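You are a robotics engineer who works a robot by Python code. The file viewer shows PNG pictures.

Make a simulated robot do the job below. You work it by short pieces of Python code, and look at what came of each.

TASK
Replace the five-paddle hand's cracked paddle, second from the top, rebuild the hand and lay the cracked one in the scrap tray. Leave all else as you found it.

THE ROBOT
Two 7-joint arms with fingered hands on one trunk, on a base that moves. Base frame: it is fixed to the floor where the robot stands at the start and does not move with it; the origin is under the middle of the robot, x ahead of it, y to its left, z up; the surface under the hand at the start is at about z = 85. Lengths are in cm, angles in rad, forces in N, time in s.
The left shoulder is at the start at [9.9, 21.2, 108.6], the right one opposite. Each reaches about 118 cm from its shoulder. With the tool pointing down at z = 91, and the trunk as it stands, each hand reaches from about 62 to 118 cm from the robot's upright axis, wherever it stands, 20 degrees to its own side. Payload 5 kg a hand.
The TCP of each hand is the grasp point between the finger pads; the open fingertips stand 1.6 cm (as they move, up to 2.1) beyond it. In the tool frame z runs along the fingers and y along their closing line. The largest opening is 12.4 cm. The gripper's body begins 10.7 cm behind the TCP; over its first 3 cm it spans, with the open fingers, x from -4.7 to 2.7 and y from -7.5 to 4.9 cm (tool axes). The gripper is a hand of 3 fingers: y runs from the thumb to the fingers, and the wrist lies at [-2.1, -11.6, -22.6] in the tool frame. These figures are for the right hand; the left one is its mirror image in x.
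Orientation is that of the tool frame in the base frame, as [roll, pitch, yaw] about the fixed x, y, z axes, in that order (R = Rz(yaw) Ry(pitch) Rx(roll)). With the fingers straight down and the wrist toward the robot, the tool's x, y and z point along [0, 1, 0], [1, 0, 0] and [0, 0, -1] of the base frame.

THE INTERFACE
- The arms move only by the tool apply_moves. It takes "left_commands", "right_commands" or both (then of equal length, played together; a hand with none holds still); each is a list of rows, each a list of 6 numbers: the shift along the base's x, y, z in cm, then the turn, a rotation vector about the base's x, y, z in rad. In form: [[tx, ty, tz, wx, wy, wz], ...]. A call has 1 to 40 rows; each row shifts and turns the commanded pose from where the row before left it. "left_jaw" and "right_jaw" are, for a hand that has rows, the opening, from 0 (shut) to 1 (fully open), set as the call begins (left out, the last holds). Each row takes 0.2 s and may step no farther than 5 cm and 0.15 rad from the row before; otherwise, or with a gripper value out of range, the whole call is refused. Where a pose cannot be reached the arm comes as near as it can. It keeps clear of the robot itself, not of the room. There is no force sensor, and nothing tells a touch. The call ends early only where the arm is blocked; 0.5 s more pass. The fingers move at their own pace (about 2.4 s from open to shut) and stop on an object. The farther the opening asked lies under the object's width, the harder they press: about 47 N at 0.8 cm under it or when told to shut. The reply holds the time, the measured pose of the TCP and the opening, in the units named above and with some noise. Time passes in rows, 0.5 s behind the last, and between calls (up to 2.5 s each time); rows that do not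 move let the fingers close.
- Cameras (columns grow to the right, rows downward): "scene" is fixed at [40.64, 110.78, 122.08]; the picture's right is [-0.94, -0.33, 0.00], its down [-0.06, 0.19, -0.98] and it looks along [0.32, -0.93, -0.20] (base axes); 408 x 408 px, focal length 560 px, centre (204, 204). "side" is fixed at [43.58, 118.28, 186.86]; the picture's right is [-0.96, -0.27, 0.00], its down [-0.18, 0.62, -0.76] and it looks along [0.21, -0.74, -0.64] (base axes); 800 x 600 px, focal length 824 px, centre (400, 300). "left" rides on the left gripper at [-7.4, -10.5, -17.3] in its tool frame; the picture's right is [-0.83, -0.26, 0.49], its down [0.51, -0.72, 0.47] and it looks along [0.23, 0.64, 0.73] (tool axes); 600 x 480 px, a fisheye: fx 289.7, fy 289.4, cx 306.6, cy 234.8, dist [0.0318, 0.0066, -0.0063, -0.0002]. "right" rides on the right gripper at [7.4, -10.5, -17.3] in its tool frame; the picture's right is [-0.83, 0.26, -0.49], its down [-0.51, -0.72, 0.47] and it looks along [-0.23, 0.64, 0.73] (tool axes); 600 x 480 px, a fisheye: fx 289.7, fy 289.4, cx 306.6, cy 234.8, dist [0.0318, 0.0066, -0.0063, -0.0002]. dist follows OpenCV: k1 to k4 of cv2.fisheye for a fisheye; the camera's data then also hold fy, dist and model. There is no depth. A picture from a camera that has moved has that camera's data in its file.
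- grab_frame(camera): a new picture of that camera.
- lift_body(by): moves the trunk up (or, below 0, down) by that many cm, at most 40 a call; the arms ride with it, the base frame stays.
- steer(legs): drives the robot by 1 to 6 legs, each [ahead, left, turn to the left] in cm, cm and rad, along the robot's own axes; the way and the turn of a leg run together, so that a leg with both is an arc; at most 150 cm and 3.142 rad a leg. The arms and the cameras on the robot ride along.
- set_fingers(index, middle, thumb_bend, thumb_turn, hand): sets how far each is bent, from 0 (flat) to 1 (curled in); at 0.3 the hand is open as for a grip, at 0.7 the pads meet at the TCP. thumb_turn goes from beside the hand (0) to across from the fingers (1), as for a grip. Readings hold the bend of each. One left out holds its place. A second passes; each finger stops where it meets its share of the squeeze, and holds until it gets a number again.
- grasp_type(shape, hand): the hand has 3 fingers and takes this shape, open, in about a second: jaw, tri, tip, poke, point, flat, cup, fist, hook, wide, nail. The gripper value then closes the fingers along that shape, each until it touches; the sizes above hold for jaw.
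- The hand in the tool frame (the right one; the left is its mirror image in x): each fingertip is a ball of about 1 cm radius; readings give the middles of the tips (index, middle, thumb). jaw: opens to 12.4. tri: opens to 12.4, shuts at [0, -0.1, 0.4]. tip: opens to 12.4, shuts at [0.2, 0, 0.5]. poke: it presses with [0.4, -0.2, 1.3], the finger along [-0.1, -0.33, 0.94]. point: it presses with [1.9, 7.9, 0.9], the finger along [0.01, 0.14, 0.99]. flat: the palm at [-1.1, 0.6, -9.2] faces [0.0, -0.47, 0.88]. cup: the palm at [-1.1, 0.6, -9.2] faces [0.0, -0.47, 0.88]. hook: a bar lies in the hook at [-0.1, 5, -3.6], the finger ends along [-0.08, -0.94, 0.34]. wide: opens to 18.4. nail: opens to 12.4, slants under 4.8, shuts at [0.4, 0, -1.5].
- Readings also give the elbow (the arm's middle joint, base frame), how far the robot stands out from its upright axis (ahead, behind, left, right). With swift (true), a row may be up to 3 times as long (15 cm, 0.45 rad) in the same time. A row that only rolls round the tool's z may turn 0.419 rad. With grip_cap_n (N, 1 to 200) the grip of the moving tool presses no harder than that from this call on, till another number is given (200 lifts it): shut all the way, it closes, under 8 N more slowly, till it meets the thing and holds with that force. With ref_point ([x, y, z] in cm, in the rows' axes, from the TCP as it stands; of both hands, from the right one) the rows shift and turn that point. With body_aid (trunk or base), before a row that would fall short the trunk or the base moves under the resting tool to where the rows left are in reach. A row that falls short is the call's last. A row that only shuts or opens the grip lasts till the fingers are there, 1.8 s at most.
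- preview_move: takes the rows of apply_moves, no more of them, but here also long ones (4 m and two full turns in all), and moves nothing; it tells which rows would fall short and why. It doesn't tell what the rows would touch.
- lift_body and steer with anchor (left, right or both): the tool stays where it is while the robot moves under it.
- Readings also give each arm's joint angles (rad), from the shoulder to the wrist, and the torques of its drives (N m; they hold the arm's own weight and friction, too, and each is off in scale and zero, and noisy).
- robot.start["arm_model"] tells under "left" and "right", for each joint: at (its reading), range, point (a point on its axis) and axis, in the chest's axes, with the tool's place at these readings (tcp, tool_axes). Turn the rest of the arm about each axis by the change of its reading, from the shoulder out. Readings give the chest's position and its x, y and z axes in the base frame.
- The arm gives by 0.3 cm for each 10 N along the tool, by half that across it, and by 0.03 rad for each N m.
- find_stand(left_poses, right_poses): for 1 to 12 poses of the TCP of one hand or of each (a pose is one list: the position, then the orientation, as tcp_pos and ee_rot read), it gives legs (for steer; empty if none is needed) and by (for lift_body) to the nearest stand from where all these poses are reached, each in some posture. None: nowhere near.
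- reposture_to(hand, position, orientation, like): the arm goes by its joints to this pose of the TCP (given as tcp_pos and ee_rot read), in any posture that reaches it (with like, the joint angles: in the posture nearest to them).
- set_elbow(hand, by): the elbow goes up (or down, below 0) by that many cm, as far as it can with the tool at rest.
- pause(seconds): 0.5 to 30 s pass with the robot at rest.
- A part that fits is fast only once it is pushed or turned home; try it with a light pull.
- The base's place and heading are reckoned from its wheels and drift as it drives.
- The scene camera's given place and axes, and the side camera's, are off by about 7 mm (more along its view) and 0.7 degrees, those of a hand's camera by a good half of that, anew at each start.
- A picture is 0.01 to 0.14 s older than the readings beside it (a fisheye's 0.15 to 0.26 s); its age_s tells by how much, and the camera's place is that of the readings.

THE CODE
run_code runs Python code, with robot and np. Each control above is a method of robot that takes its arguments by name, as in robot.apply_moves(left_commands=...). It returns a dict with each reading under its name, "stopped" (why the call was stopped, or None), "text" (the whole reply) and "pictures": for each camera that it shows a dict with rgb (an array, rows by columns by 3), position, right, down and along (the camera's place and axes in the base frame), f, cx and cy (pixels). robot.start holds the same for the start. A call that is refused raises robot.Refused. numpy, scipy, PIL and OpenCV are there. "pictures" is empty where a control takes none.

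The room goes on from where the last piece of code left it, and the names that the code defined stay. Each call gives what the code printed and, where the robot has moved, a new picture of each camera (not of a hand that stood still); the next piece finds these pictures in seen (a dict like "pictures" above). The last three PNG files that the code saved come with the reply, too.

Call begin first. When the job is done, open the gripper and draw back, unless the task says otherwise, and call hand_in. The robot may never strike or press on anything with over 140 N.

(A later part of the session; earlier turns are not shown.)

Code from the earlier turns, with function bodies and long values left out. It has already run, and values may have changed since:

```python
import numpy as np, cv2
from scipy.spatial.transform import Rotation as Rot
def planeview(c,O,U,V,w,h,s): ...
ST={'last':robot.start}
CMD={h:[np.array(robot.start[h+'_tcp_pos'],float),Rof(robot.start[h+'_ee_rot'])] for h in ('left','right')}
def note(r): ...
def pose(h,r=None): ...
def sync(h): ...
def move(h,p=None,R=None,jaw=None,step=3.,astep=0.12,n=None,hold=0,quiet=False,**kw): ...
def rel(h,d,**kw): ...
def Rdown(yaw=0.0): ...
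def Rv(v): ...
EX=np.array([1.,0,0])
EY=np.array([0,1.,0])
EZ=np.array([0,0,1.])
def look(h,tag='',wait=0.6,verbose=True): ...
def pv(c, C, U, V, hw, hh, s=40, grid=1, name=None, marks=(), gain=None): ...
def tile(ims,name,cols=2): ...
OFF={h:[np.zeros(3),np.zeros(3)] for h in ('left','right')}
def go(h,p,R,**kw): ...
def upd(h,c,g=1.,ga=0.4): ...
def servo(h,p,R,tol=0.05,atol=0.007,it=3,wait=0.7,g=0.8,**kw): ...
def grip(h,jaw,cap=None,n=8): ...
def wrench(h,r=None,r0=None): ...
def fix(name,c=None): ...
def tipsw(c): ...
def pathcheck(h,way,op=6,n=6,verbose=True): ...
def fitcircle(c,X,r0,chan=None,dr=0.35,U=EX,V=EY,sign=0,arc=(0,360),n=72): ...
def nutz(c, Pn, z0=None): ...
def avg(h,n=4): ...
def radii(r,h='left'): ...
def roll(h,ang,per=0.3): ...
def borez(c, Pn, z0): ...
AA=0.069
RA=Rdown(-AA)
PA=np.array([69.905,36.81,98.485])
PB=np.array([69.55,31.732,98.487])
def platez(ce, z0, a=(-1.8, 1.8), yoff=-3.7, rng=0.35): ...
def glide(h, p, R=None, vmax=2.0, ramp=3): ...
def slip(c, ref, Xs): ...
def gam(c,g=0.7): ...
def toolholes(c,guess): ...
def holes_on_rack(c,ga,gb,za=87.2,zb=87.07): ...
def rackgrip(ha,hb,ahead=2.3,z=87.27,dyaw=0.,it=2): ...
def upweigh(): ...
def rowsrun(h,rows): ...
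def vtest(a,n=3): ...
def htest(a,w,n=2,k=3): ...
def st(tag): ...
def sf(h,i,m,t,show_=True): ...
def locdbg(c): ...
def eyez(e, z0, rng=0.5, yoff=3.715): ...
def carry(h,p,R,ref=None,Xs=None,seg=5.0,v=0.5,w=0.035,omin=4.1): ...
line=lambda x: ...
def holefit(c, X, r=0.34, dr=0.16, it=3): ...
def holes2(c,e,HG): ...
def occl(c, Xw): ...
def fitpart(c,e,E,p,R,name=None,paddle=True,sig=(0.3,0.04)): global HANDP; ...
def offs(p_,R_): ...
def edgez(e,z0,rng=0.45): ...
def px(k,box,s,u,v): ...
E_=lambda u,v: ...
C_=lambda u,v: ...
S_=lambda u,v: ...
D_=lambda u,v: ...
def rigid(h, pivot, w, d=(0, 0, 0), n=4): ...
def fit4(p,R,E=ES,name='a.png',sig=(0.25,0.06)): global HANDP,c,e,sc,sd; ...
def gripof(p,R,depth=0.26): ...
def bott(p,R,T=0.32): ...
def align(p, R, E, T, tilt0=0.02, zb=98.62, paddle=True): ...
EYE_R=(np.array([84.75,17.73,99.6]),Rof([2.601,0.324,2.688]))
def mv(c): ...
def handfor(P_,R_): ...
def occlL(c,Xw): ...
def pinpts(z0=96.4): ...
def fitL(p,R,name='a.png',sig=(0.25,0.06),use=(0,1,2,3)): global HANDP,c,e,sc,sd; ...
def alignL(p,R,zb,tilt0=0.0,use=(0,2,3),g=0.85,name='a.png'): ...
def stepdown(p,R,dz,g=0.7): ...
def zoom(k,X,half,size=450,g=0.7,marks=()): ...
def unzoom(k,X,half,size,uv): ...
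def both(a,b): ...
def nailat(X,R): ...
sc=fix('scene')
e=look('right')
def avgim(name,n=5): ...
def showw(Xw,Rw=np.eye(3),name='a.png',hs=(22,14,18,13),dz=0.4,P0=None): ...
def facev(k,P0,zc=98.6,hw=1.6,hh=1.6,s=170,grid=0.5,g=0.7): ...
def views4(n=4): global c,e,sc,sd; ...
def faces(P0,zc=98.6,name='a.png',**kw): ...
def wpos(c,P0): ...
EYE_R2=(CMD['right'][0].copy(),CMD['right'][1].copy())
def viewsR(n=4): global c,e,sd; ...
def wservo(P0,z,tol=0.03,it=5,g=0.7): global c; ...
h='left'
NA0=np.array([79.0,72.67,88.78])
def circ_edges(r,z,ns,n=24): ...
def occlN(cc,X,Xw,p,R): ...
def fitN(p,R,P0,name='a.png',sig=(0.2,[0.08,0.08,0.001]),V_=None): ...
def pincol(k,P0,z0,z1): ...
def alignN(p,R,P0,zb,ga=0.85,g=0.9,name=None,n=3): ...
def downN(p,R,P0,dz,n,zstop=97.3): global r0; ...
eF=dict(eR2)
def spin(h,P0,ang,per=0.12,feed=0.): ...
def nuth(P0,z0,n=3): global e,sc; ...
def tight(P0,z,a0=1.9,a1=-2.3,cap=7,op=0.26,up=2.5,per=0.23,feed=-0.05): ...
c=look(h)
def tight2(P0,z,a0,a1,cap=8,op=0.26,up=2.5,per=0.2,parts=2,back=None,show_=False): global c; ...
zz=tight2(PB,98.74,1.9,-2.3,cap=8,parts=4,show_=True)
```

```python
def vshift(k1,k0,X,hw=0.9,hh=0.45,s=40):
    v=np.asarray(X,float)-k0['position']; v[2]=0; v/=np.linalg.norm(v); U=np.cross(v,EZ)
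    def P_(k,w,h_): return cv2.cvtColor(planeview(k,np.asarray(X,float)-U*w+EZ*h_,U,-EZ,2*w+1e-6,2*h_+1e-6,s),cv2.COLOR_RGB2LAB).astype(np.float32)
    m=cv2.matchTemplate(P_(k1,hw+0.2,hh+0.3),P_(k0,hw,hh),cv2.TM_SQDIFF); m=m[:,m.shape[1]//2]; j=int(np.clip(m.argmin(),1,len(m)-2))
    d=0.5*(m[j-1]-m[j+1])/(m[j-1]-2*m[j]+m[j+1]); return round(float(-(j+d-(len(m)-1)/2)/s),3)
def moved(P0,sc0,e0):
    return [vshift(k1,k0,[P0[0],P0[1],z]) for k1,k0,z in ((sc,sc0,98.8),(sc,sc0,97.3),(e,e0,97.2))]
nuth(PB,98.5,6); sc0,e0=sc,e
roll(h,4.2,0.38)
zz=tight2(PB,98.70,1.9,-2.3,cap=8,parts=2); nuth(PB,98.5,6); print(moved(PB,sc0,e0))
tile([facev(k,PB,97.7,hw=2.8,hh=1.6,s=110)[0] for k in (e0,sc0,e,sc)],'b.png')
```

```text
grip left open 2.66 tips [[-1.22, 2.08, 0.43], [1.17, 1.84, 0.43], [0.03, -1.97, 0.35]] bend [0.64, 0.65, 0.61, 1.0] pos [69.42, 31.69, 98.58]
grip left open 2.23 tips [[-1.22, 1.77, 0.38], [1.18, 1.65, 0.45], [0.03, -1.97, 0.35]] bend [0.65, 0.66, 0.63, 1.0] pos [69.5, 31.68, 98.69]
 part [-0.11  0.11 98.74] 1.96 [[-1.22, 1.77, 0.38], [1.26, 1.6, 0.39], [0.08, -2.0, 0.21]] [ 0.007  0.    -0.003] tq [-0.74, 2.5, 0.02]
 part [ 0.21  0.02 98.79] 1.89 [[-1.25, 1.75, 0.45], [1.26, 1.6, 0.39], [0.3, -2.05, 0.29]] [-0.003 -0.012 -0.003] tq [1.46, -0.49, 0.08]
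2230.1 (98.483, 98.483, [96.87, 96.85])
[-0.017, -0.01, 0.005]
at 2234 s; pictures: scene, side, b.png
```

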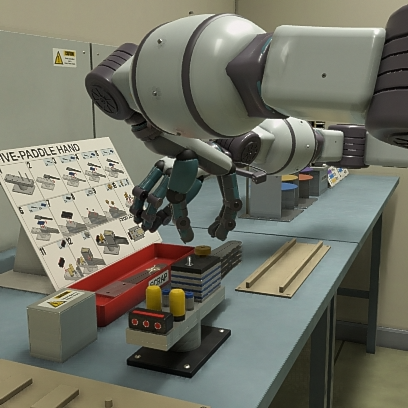

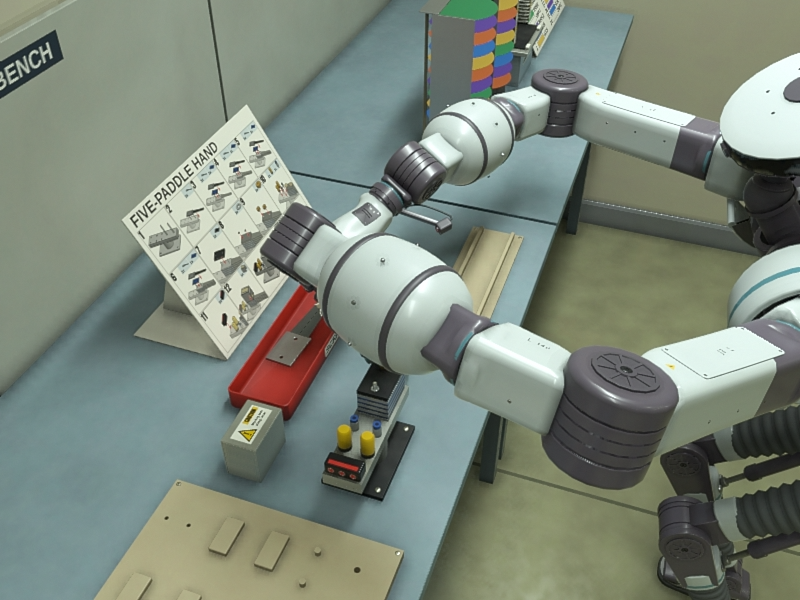

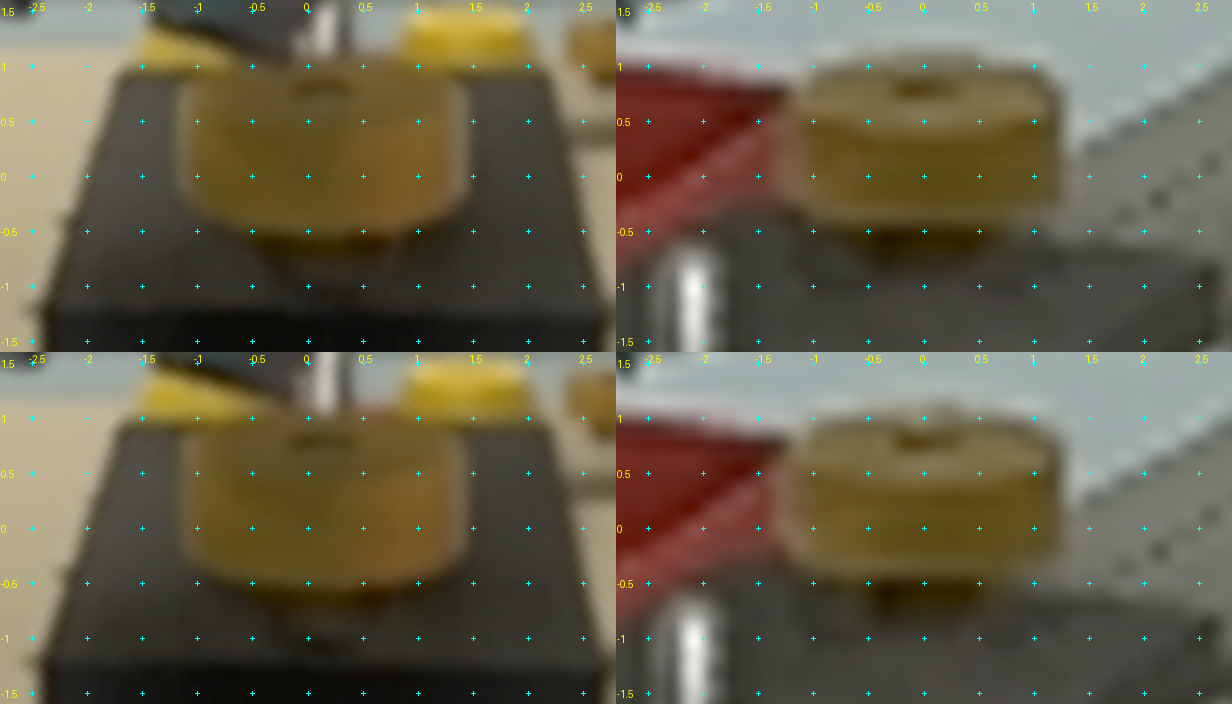

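```python
sc0,e0=sc,e
roll(h,2.9,0.38)
zz=tight2(PB,98.64,0.6,-1.2,cap=15,parts=2,per=0.12); roll(h,-1.1,0.3); nuth(PB,98.5,6); print(moved(PB,sc0,e0),nuth(PB,98.5,6))
tile([facev(k,PB,97.7,hw=2.8,hh=1.6,s=110)[0] for k in (e0,sc0,e,sc)],'b.png')
```

```text
grip left open 2.41 tips [[-1.17, 2.14, 0.5], [1.35, 2.1, 0.44], [0.02, -2.26, 0.41]] bend [0.63, 0.63, 0.62, 1.0] pos [69.63, 31.86, 98.64]
grip left open 1.71 tips [[-1.14, 1.44, 0.42], [1.17, 1.44, 0.4], [0.02, -1.97, 0.28]] bend [0.67, 0.67, 0.63, 1.0] pos [69.56, 31.84, 98.61]
 part [-0.04  0.12 98.74] 1.78 [[-1.16, 1.66, 0.55], [1.35, 1.41, 0.32], [0.02, -1.89, 0.33]] [ 0.008 -0.003  0.007] tq [-0.47, 2.58, -0.11]
 part [ 0.36  0.17 98.64] 1.44 [[-1.25, 1.7, 0.45], [1.28, 1.04, 0.3], [0.45, -1.94, 0.26]] [ 0.011 -0.019  0.001] tq [2.09, 0.41, 0.13]
2248.7 (98.736, 98.76, [96.85, 96.86])
[0.001, -0.0, -0.004] (98.484, 98.493, [96.88, 96.85])
at 2255 s; pictures: scene, side, b.png
```

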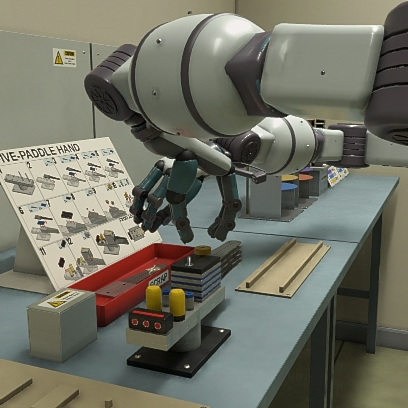

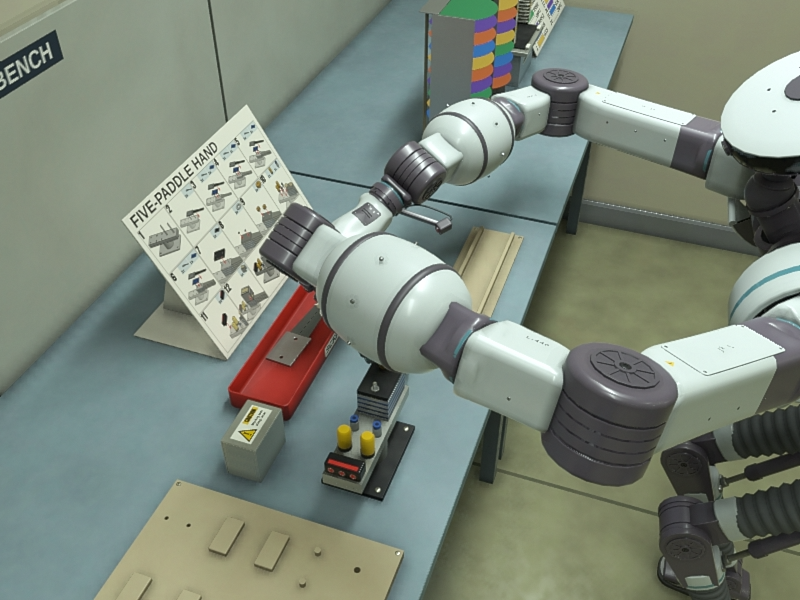

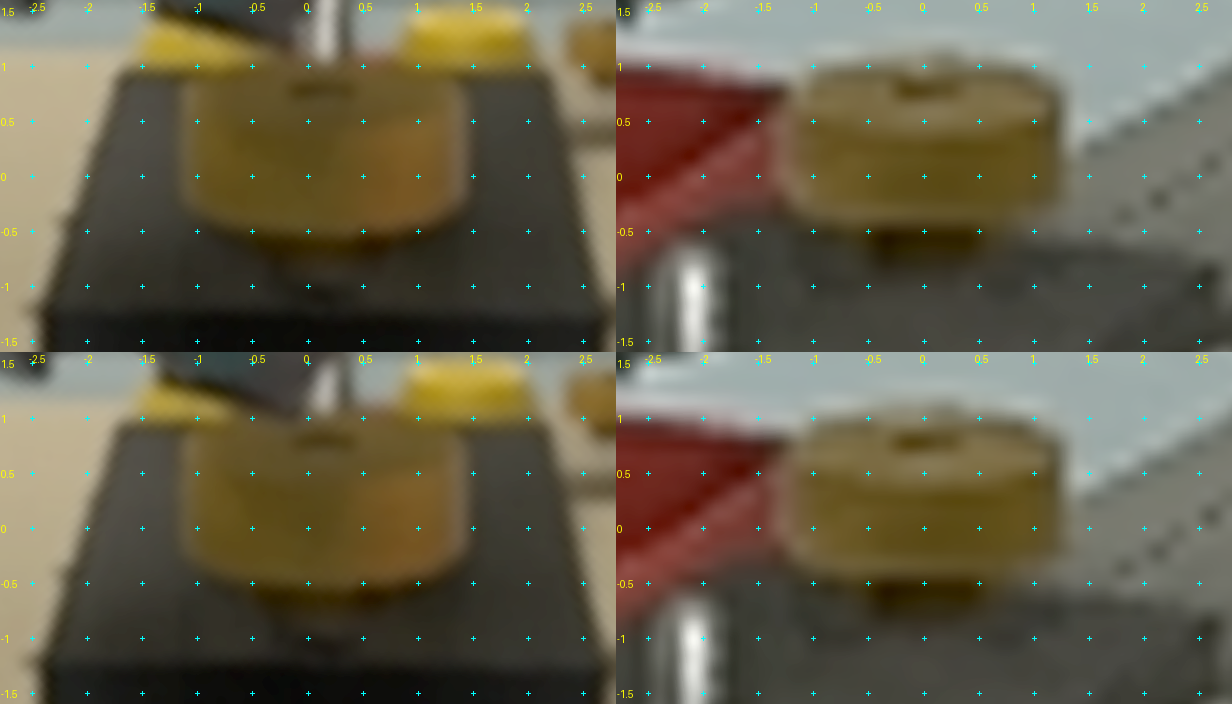

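```python
rel(h,[0,0,1.5],quiet=True); roll(h,2.3-AA,0.38)
way=[(np.array([74,48,103.]),RA),(NA0+[-0.35,0,6],RA)]
res=pathcheck(h,way,op=3); assert res[:,1].min()>1 and res[:,0].min()>1.0 and res[:,2].max()<0.05
glide(h,*way[0]); glide(h,*way[1]); c=look(h); upd(h,c,1.0,0.8)
move('right',*EYE_R2,step=1.5,quiet=True); eR2=look('right'); eF=dict(eR2)
grip(h,3.6/12.4,200,n=4)
c=servo(h,NA0+[-0.3,0,1.3],RA,step=0.9,tol=0.07,it=2); r0=avg(h,2)
I1=pv(c,NA0,EX,EY,2.5,2.5,s=100,grid=0.5,gain=0.7)
upd(h,c,0.8,0.3); go(h,NA0+[-0.3,0,0.05],RA,step=0.4,quiet=True); c=look(h); print(np.round(wrench(h,ST['last'],r0),1))
grip(h,2.7/12.4,4,n=3); grip(h,2.1/12.4,4,n=3); r=grip(h,0.07,7,n=5); print(radii(r))
c=look(h); I2=pv(c,NA0,EX,EY,2.5,2.5,s=100,grid=0.5,gain=0.7)
tile([I1,I2],'a.png'); print(fitcircle(c,NA0,0.3,[1,0,-1],dr=0.25,sign=1))
```

```text
leg box 2.8 other 12.3 ik 0.00 [ 0.15  1.91  0.61  1.8   1.64 -1.    0.42]
  leg box 2.1 other 27.9 ik 0.00 [-0.15  1.89  0.67  1.23  1.99 -0.89 -0.27]
loc left 12 res 0.05 tcp [78.644 72.689 94.757] vis-read [ 0.06 -0.02 -0.03] [-0.002 -0.    -0.002]
loc right 4 res 0.04 tcp [85.762 31.339 98.335] vis-read [0.1  0.1  0.06] [ 0.001  0.    -0.   ]
grip left open 3.76 tips [[-1.33, 2.75, 0.47], [1.17, 2.73, 0.46], [0.02, -2.96, 0.23]] bend [0.59, 0.59, 0.58, 1.0] pos [78.59, 72.71, 94.79]
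 servo left n 10 err [-0.035  0.123 -0.004] [ 0.003  0.003 -0.004] read-vis [-0.04 -0.04 -0.05]
 servo left n 10 err [ 0.005 -0.014  0.01 ] [ 0.003  0.003 -0.004] read-vis [-0.07  0.02  0.05]
loc left 10 res 0.09 tcp [78.723 72.634 88.848] vis-read [0.06 0.03 0.06] [-0.002 -0.001  0.   ]
[-3.3 -1.1  0.7  0.4 -0.6  0.4]
grip left open 2.95 tips [[-1.17, 2.31, 0.4], [1.26, 2.27, 0.51], [-0.05, -2.39, 0.28]] bend [0.61, 0.61, 0.6, 1.0] pos [78.66, 72.6, 88.79]
grip left open 2.14 tips [[-1.22, 1.96, 0.47], [1.19, 1.99, 0.47], [-0.02, -2.01, 0.22]] bend [0.64, 0.64, 0.63, 1.0] pos [78.66, 72.6, 88.78]
grip left open 1.86 tips [[-1.21, 1.75, 0.47], [1.23, 1.89, 0.48], [0.04, -1.88, 0.29]] bend [0.65, 0.64, 0.64, 1.0] pos [78.66, 72.6, 88.81]
[2.13 2.25 1.88]
loc left 10 res 0.06 tcp [78.734 72.637 88.865] vis-read [0.07 0.04 0.06] [-0.002 -0.001  0.   ]
(array([78.972, 72.641, 88.78 ]), np.float64(0.30212482013990555), np.float64(0.004331813386361905))
at 2280 s; pictures: scene, right, left, side, a.png
```

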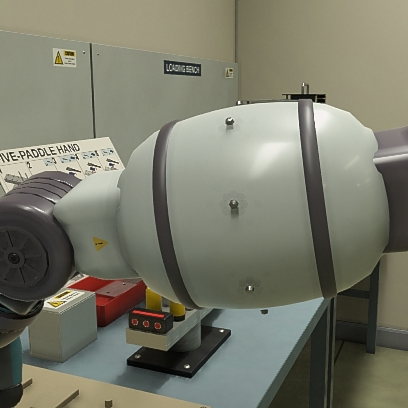

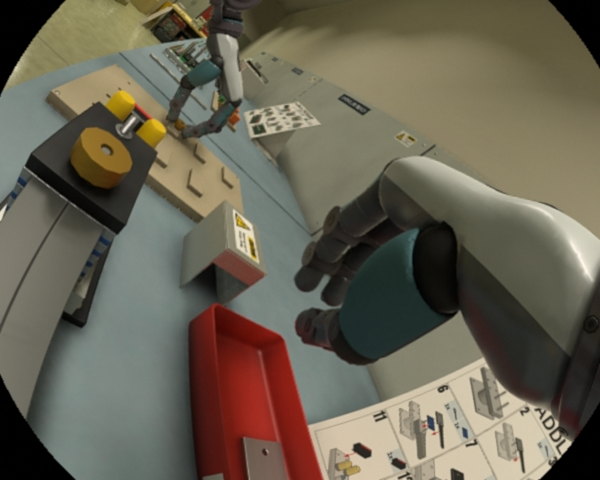

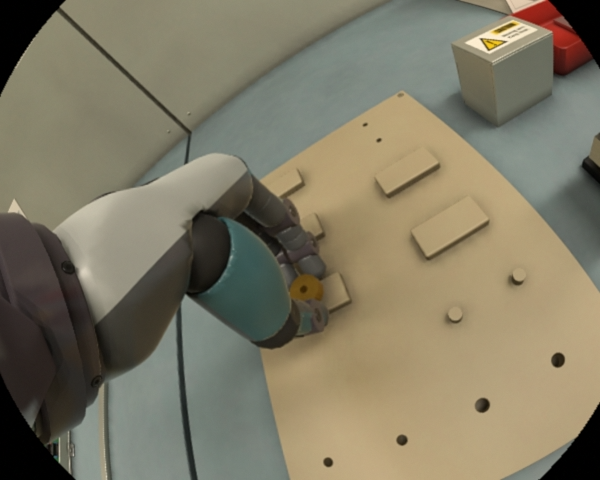

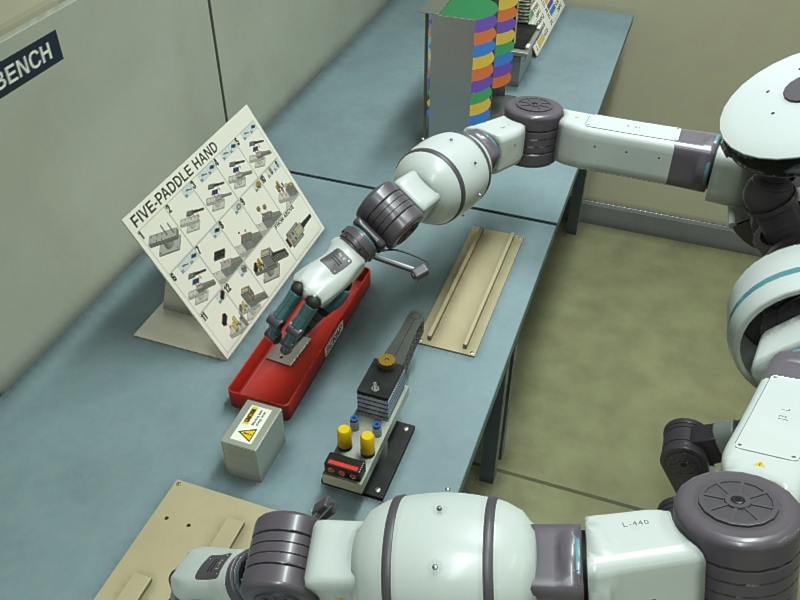

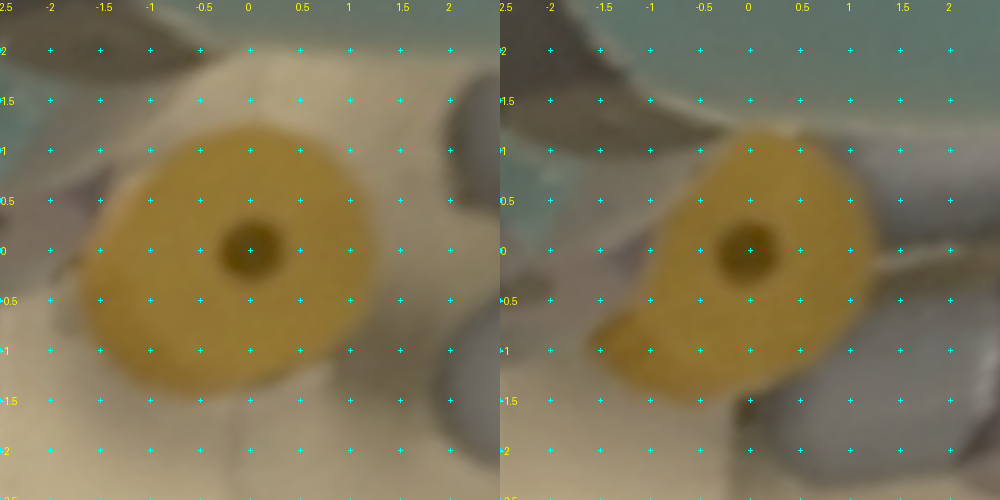

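```python
ref=c; Xn=np.array([78.972,72.641,88.78]); NT=c['vR'].T@(Xn-c['vp']); print(NT); XN=[NT]
upd(h,c,1.0,0.5)
rel(h,[0,0,1.0],n=4,quiet=True); c=look(h); print(slip(c,ref,XN),ST['last']['left_opening'])
assert abs(slip(c,ref,XN)[0][1])<0.2
way=[(np.array([77.5,63,94.]),RA),(np.array([74,51,101.]),RA),(np.array([70.3,42,101.6]),RA),(np.array([PA[0],PA[1],101.0])-RA@NT,RA)]
res=pathcheck(h,way,op=2); assert res[:,1].min()>1 and res[:,2].max()<0.05
for p1,R1_ in way[:3]: carry(h,p1,R1_,ref,XN,v=0.7,seg=8,omin=1.4)
c=look(h); upd(h,c,1.0,0.6)
carry(h,*way[3],ref,XN,v=0.5,seg=8,omin=1.4)
r0=avg(h,2); views4()
Xb,rb,eb=fitcircle(e,[PB[0],PB[1],98.485],0.3,[1,0,-1],dr=0.2,sign=1); print('eye bias on the front nut',Xb-[PB[0],PB[1],98.485],rb)
U,a,g=pincol(e,PA,97.75,98.15); print(np.round(g[::4]).astype(int))
faces(PA,99.4,hw=2.2,hh=2.2,s=120)
```

```text
[0.02  0.237 0.085]
loc left 10 res 0.08 tcp [78.726 72.666 89.815] vis-read [ 0.19 -0.06  0.07] [-0.002 -0.002  0.   ]
[(0.99, 0.016, 0.07)] 1.86
  leg box 1.5 other 25.1 ik 0.00 [-0.01  1.87  0.57  1.5   1.8  -0.84  0.02]
  leg box 1.2 other 14.5 ik 0.00 [ 0.17  1.88  0.56  1.77  1.65 -0.97  0.35]
  leg box 1.3 other 8.6 ik 0.00 [ 0.22  1.91  0.56  1.98  1.56 -1.01  0.6 ]
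  leg box 1.2 other 5.3 ik 0.00 [ 0.19  1.98  0.58  2.05  1.52 -0.98  0.74]
  carry 2283.6 [78.02, 67.89, 91.9] 1.86 [(0.99, 0.016, 0.07)]
  carry 2285.6 [77.34, 63.01, 93.84] 1.86 [(0.99, 0.013, 0.08)]
  carry 2288.3 [75.49, 56.92, 97.56] 1.86 [(0.99, 0.017, 0.06)]
  carry 2290.9 [73.87, 50.89, 100.9] 1.86 [(0.99, 0.013, 0.08)]
  carry 2292.6 [72.13, 46.45, 101.4] 1.87 [(0.99, 0.013, 0.05)]
  carry 2294.4 [70.24, 42.06, 101.58] 1.87 [(0.99, 0.014, 0.06)]
loc left 14 res 0.12 tcp [ 70.334  42.037 101.615] vis-read [ 0.1  -0.04  0.07] [-0.    -0.002  0.002]
  carry 2297.7 [69.58, 36.72, 101.08] 1.77 [(0.98, -0.083, -0.77)]
hand [ 69.557  36.715 101.087] open 1.79 F [ 1.8 -0.9  0.2]
eye bias on the front nut [ 0.04  -0.029  0.   ] 0.2930084661803874
[ 60  59  59  60  63  64  52  33  29  45  62  69  71  79  96 108 102  84  71  66  68  71  74  68  48  28  18  16  15  16  27]
at 2299 s; pictures: scene, left, side, a.png
```

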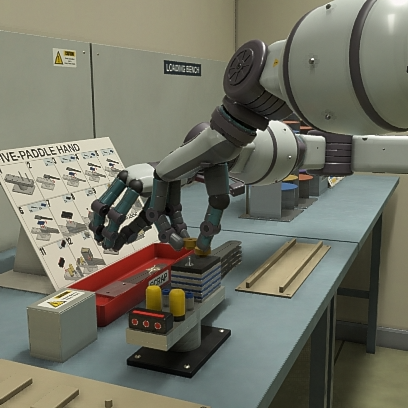

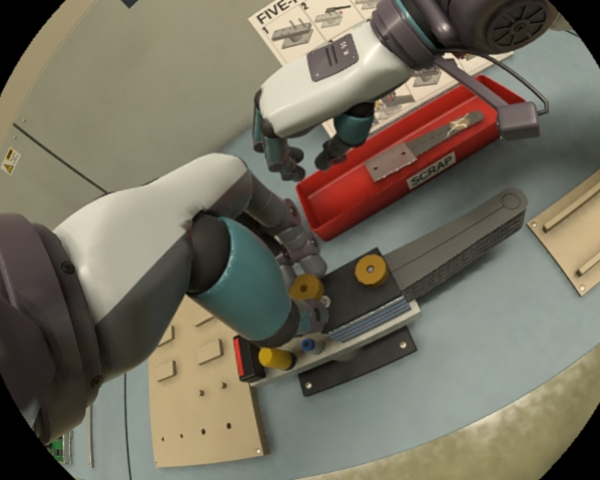

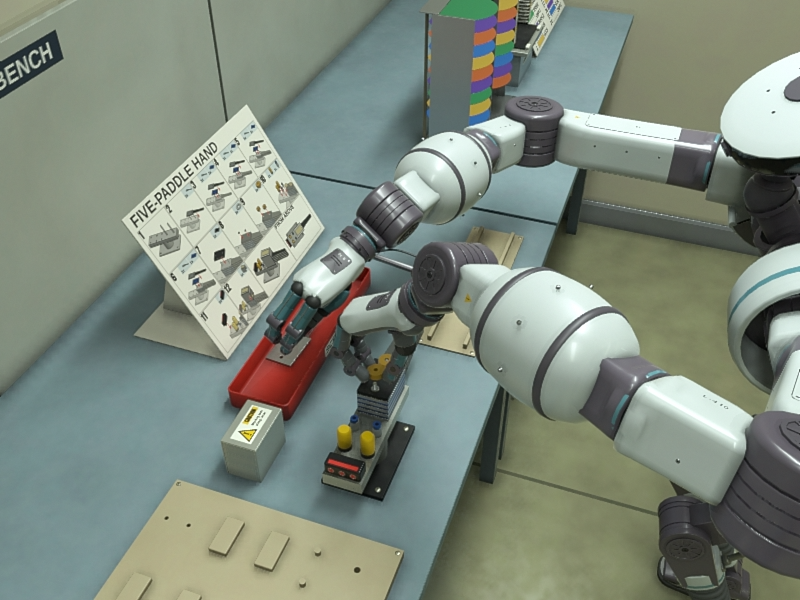

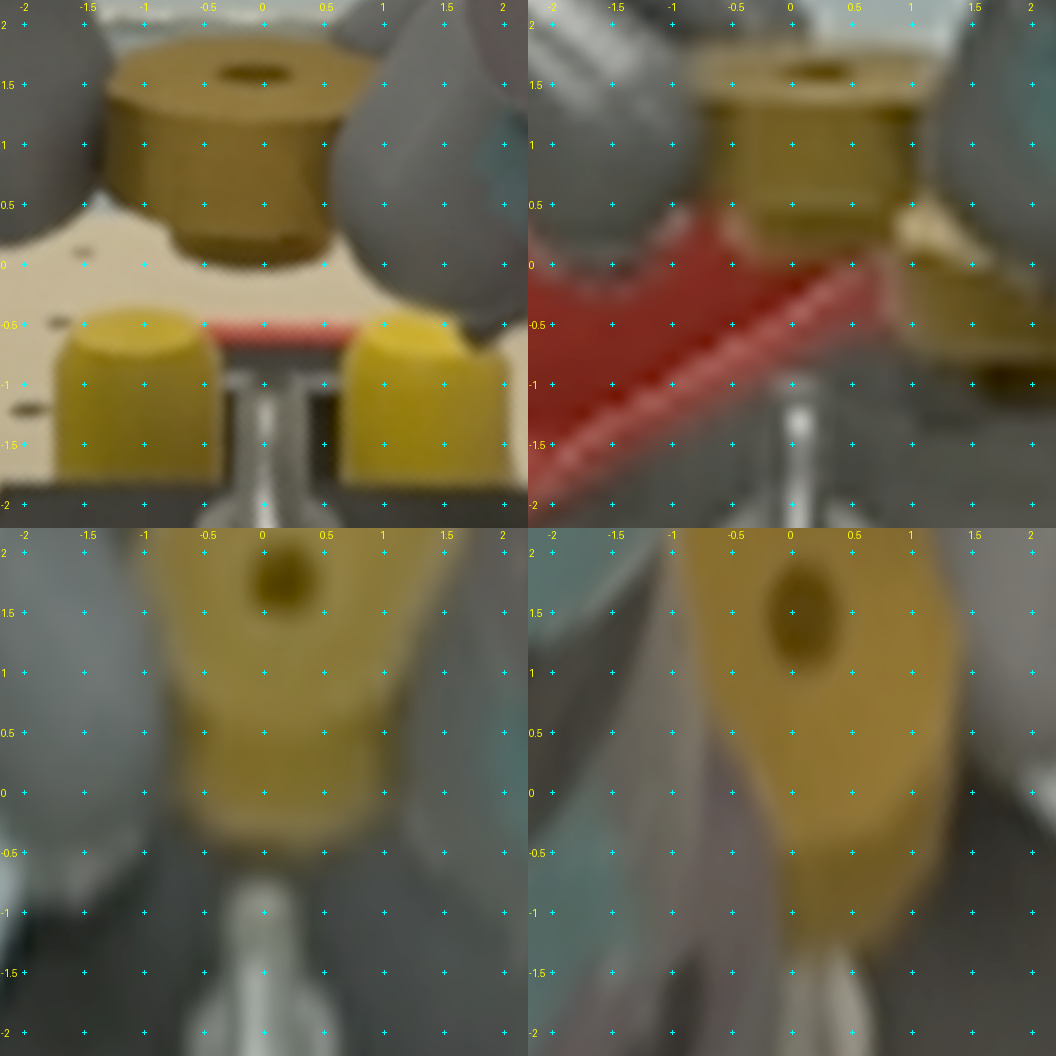

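```python
eF['position']=np.array(eF['position'])-0.055*U; e['position']=eF['position']
pn,Rn=fitN(c['vp']+c['vR']@NT,np.eye(3),PA,None)
upd(h,c,1.0,0.5)
pn,Rn=alignN(pn,Rn,PA,99.0,ga=0.7)
pn,Rn=alignN(pn,Rn,PA,98.65,ga=0.5,name='a.png')
```

```text
fit [ 69.797  36.66  101.019] rot [ 0.047  0.004 -0.   ] [(48, 0.46), (68, 0.13), (61, 0.42), (53, 0.16)]
  nut bottom - pin [-0.114 -0.084 99.601] top [ -0.108  -0.15  101.019] axis [ 0.004 -0.047]
hand [ 69.711  36.788 100.471] open 1.75 F [ 1.3 -1.3 -0.2]
fit [ 69.987  36.71  100.41 ] rot [ 0.002  0.006 -0.   ] [(46, 0.13), (69, 0.18), (54, 0.42), (57, 0.16)]
  nut bottom - pin [ 0.073 -0.098 98.99 ] top [  0.082  -0.1   100.41 ] axis [ 0.006 -0.002]
hand [ 69.622  36.886 100.193] open 1.74 F [ 1.8 -2.6  0.3]
fit [ 69.913  36.794 100.127] rot [-0.002  0.006 -0.   ] [(45, 0.26), (71, 0.15), (56, 0.47), (57, 0.15)]
  nut bottom - pin [-0.001 -0.02  98.707] top [  0.008  -0.016 100.127] axis [0.006 0.002]
at 2302 s; pictures: scene, left, side, a.png
```

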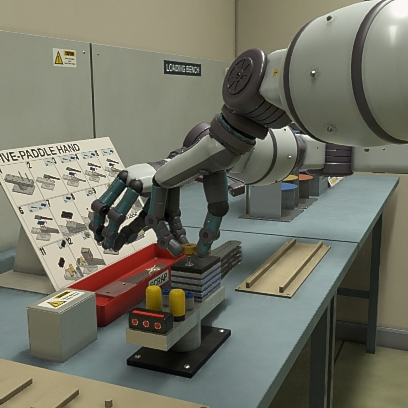

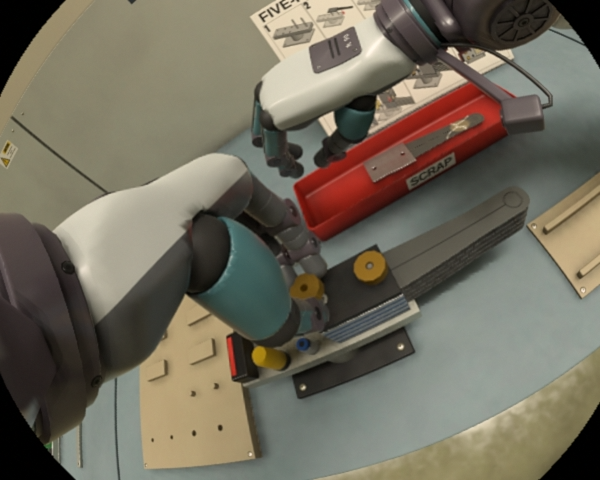

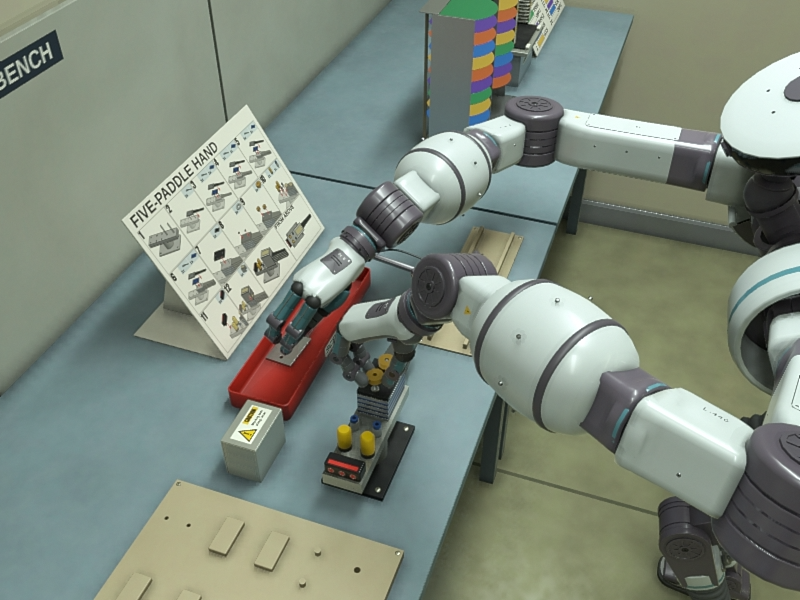

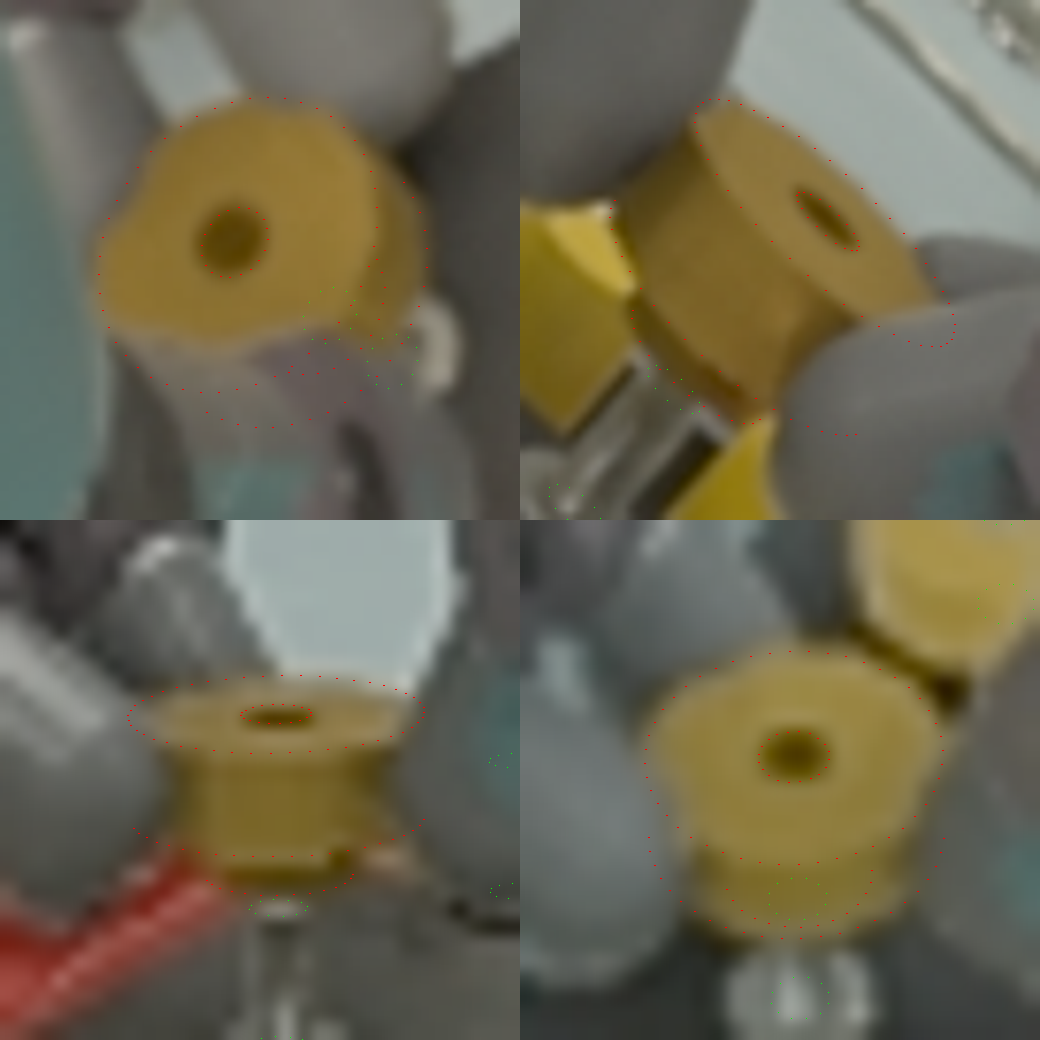

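```python
pn,Rn=downN(pn,Rn,PA,0.14,11)
```

```text
hand [ 69.628  36.883 100.084] open 1.78 F [-0.6  0.6  0.5]
fit [ 69.912  36.815 100.02 ] rot [-0.006  0.016 -0.   ] [(44, 0.29), (69, 0.14), (54, 0.3), (55, 0.14)]
  nut bottom - pin [-0.015 -0.003 98.6  ] top [  0.007   0.005 100.02 ] axis [0.016 0.006]
     lag 0.00
hand [69.645 36.881 99.925] open 1.78 F [0.4 0.2 0.7]
fit [69.923 36.825 99.86 ] rot [-0.012  0.009 -0.   ] [(43, 0.35), (68, 0.14), (50, 0.41), (57, 0.15)]
  nut bottom - pin [ 0.006 -0.002 98.44 ] top [ 0.018  0.015 99.86 ] axis [0.009 0.012]
     lag 0.00
hand [69.639 36.887 99.789] open 1.78 F [ 1.  -0.1  0.8]
fit [69.928 36.829 99.717] rot [-0.014  0.01  -0.   ] [(42, 0.3), (69, 0.15), (50, 0.32), (56, 0.17)]
  nut bottom - pin [ 0.008 -0.001 98.298] top [ 0.023  0.019 99.717] axis [0.01  0.014]
     lag -0.00
hand [69.65  36.883 99.663] open 1.78 F [-0.5  0.4  0.7]
fit [69.923 36.819 99.604] rot [-0.012  0.009 -0.   ] [(45, 0.34), (68, 0.12), (50, 0.3), (55, 0.16)]
  nut bottom - pin [ 0.005 -0.008 98.184] top [ 0.018  0.009 99.604] axis [0.009 0.012]
     lag 0.01
hand [69.65  36.901 99.495] open 1.78 F [0.1 0.5 0.5]
fit [69.929 36.837 99.424] rot [-0.013  0.013 -0.   ] [(44, 0.4), (67, 0.13), (50, 0.54), (55, 0.14)]
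  nut bottom - pin [ 0.005  0.008 98.005] top [ 0.024  0.027 99.424] axis [0.013 0.014]
     lag -0.00
hand [69.66  36.884 99.363] open 1.78 F [-0.6 -0.2  0.7]
fit [69.942 36.822 99.306] rot [-0.013  0.013 -0.   ] [(44, 0.29), (68, 0.13), (52, 0.4), (53, 0.15)]
  nut bottom - pin [ 0.019 -0.005 97.887] top [ 0.037  0.012 99.306] axis [0.013 0.013]
     lag 0.01
hand [69.676 36.894 99.216] open 1.78 F [-1.1  1.   0.3]
fit [69.949 36.834 99.152] rot [-0.017 -0.001 -0.   ] [(45, 0.42), (65, 0.17), (50, 0.24), (53, 0.18)]
  nut bottom - pin [ 0.045  0.001 97.732] top [ 0.044  0.024 99.152] axis [-0.001  0.017]
     lag 0.00
hand [69.678 36.894 99.097] open 1.78 F [-1.5  0.2  0.1]
fit [69.969 36.839 99.03 ] rot [-0.015 -0.005 -0.   ] [(45, 0.3), (66, 0.19), (50, 0.39), (57, 0.15)]
  nut bottom - pin [ 0.071  0.008 97.61 ] top [ 0.064  0.029 99.03 ] axis [-0.005  0.015]
     lag -0.00
hand [69.671 36.895 98.968] open 1.78 F [0.9 0.4 0.5]
fit [69.941 36.83  98.888] rot [-0.004 -0.02  -0.   ] [(45, 0.32), (68, 0.21), (53, 0.38), (57, 0.22)]
  nut bottom - pin [ 0.064  0.013 97.468] top [ 0.036  0.02  98.888] axis [-0.02   0.005]
     lag -0.01
hand [69.657 36.901 98.921] open 1.79 F [-1.7  1.3 -3.1]
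fit [69.947 36.828 98.879] rot [-0.006 -0.021 -0.   ] [(41, 0.44), (63, 0.16), (51, 0.33), (56, 0.21)]
  nut bottom - pin [ 0.072  0.01  97.459] top [ 0.042  0.018 98.879] axis [-0.022  0.006]
     lag 0.02
fit [69.947 36.826 98.881] rot [-0.006 -0.024 -0.   ] [(42, 0.45), (65, 0.16), (51, 0.33), (56, 0.2)]
  nut bottom - pin [ 0.075  0.008 97.461] top [ 0.042  0.016 98.881] axis [-0.024  0.006]
at 2315 s; pictures: scene, left, side, a.png
```

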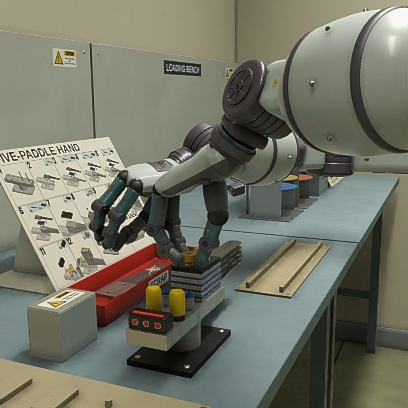

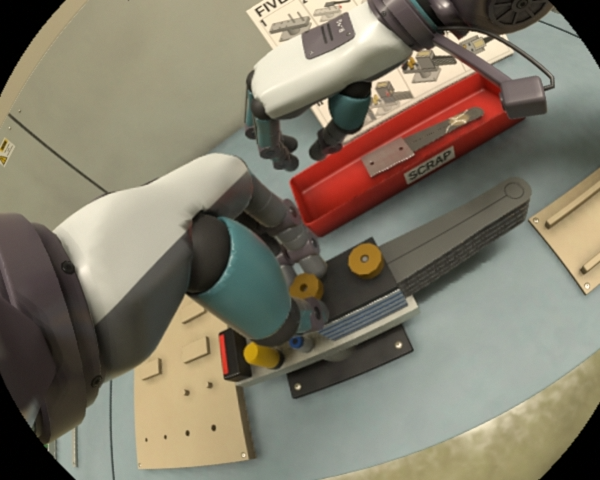

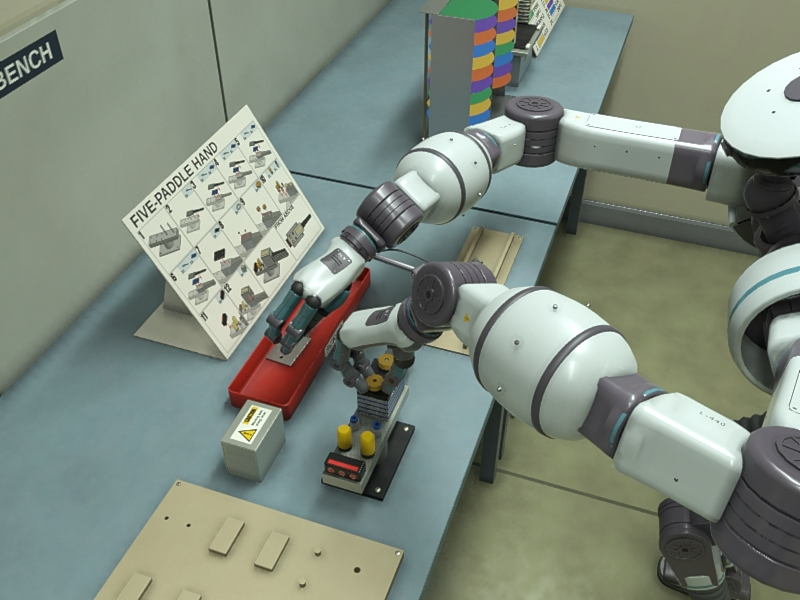

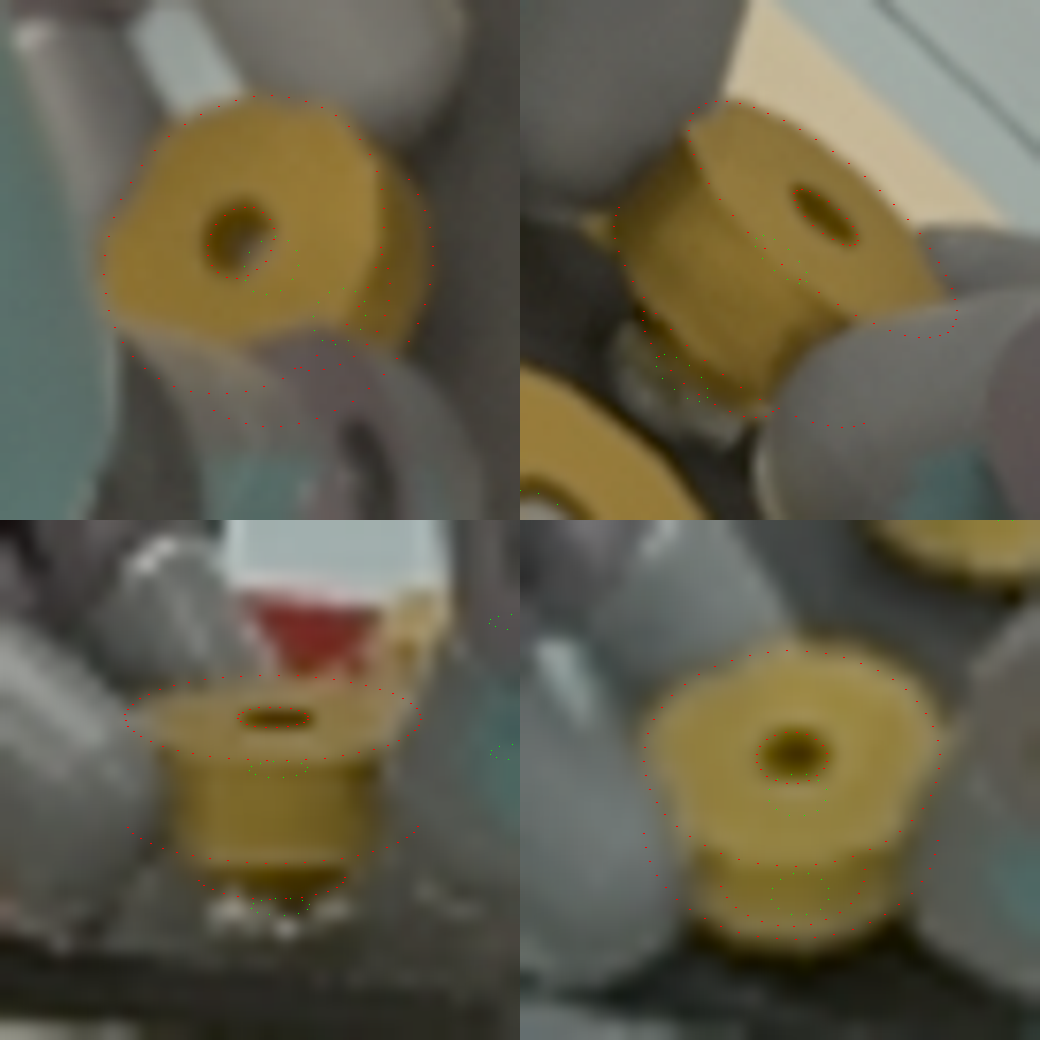

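```python
move('right',*EYE_R,step=1.5,quiet=True); eR2=look('right'); eF=dict(eR2)
OFF[h][0][:2]=(c['vp']-CMD[h][0])[:2]
for k in range(2):
    r=spin(h,PA,-1.19,feed=-0.015); c=look(h); print(radii(r),nutz(c,PA,98.85))
r0=avg(h,3); rel(h,[0,0,0.15],quiet=True,n=2); r1=avg(h,3); c=look(h); print(np.round(wrench(h,r1,r0),1),nutz(c,PA,98.85))
rel(h,[0,0,-0.15],quiet=True,n=2)
grip(h,0.25,200,n=4); rel(h,[0,0,2.6],step=0.9,quiet=True); print(nuth(PA,98.85))
tile([facev(k,PA,98.,hw=2.8,hh=1.6,s=110)[0] for k in (e,sc)],'a.png')
```

```text
loc right 6 res 0.10 tcp [85.108 18.425 98.552] vis-read [ 0.24 -0.12  0.  ] [ 0.    -0.     0.001]
loc left 4 res 0.03 tcp [69.883 37.094 98.775] vis-read [ 0.16 -0.01  0.11] [-0.    -0.003 -0.001]
[2.13 2.13 1.79] (np.float64(98.842), 0.038, np.float64(0.29))
loc left 4 res 0.13 tcp [70.118 36.951 98.783] vis-read [ 0.04 -0.02  0.08] [-0.001 -0.001 -0.002]
[2.13 2.13 1.88] (np.float64(98.812), 0.024, np.float64(0.23))
loc left 4 res 0.14 tcp [70.123 36.947 98.801] vis-read [ 0.02 -0.04  0.07] [-0.001 -0.001 -0.003]
[ 1.4  0.2  1.4 -0.   0.2 -0. ] (np.float64(98.813), 0.015, np.float64(0.25))
grip left open 3.14 tips [[-1.23, 2.57, 0.49], [1.2, 2.51, 0.46], [0.11, -2.64, 0.39]] bend [0.6, 0.6, 0.6, 1.0] pos [70.01, 36.84, 98.71]
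(98.848, 98.831, [96.86, 96.85])
at 2332 s; pictures: scene, right, left, side, a.png
```

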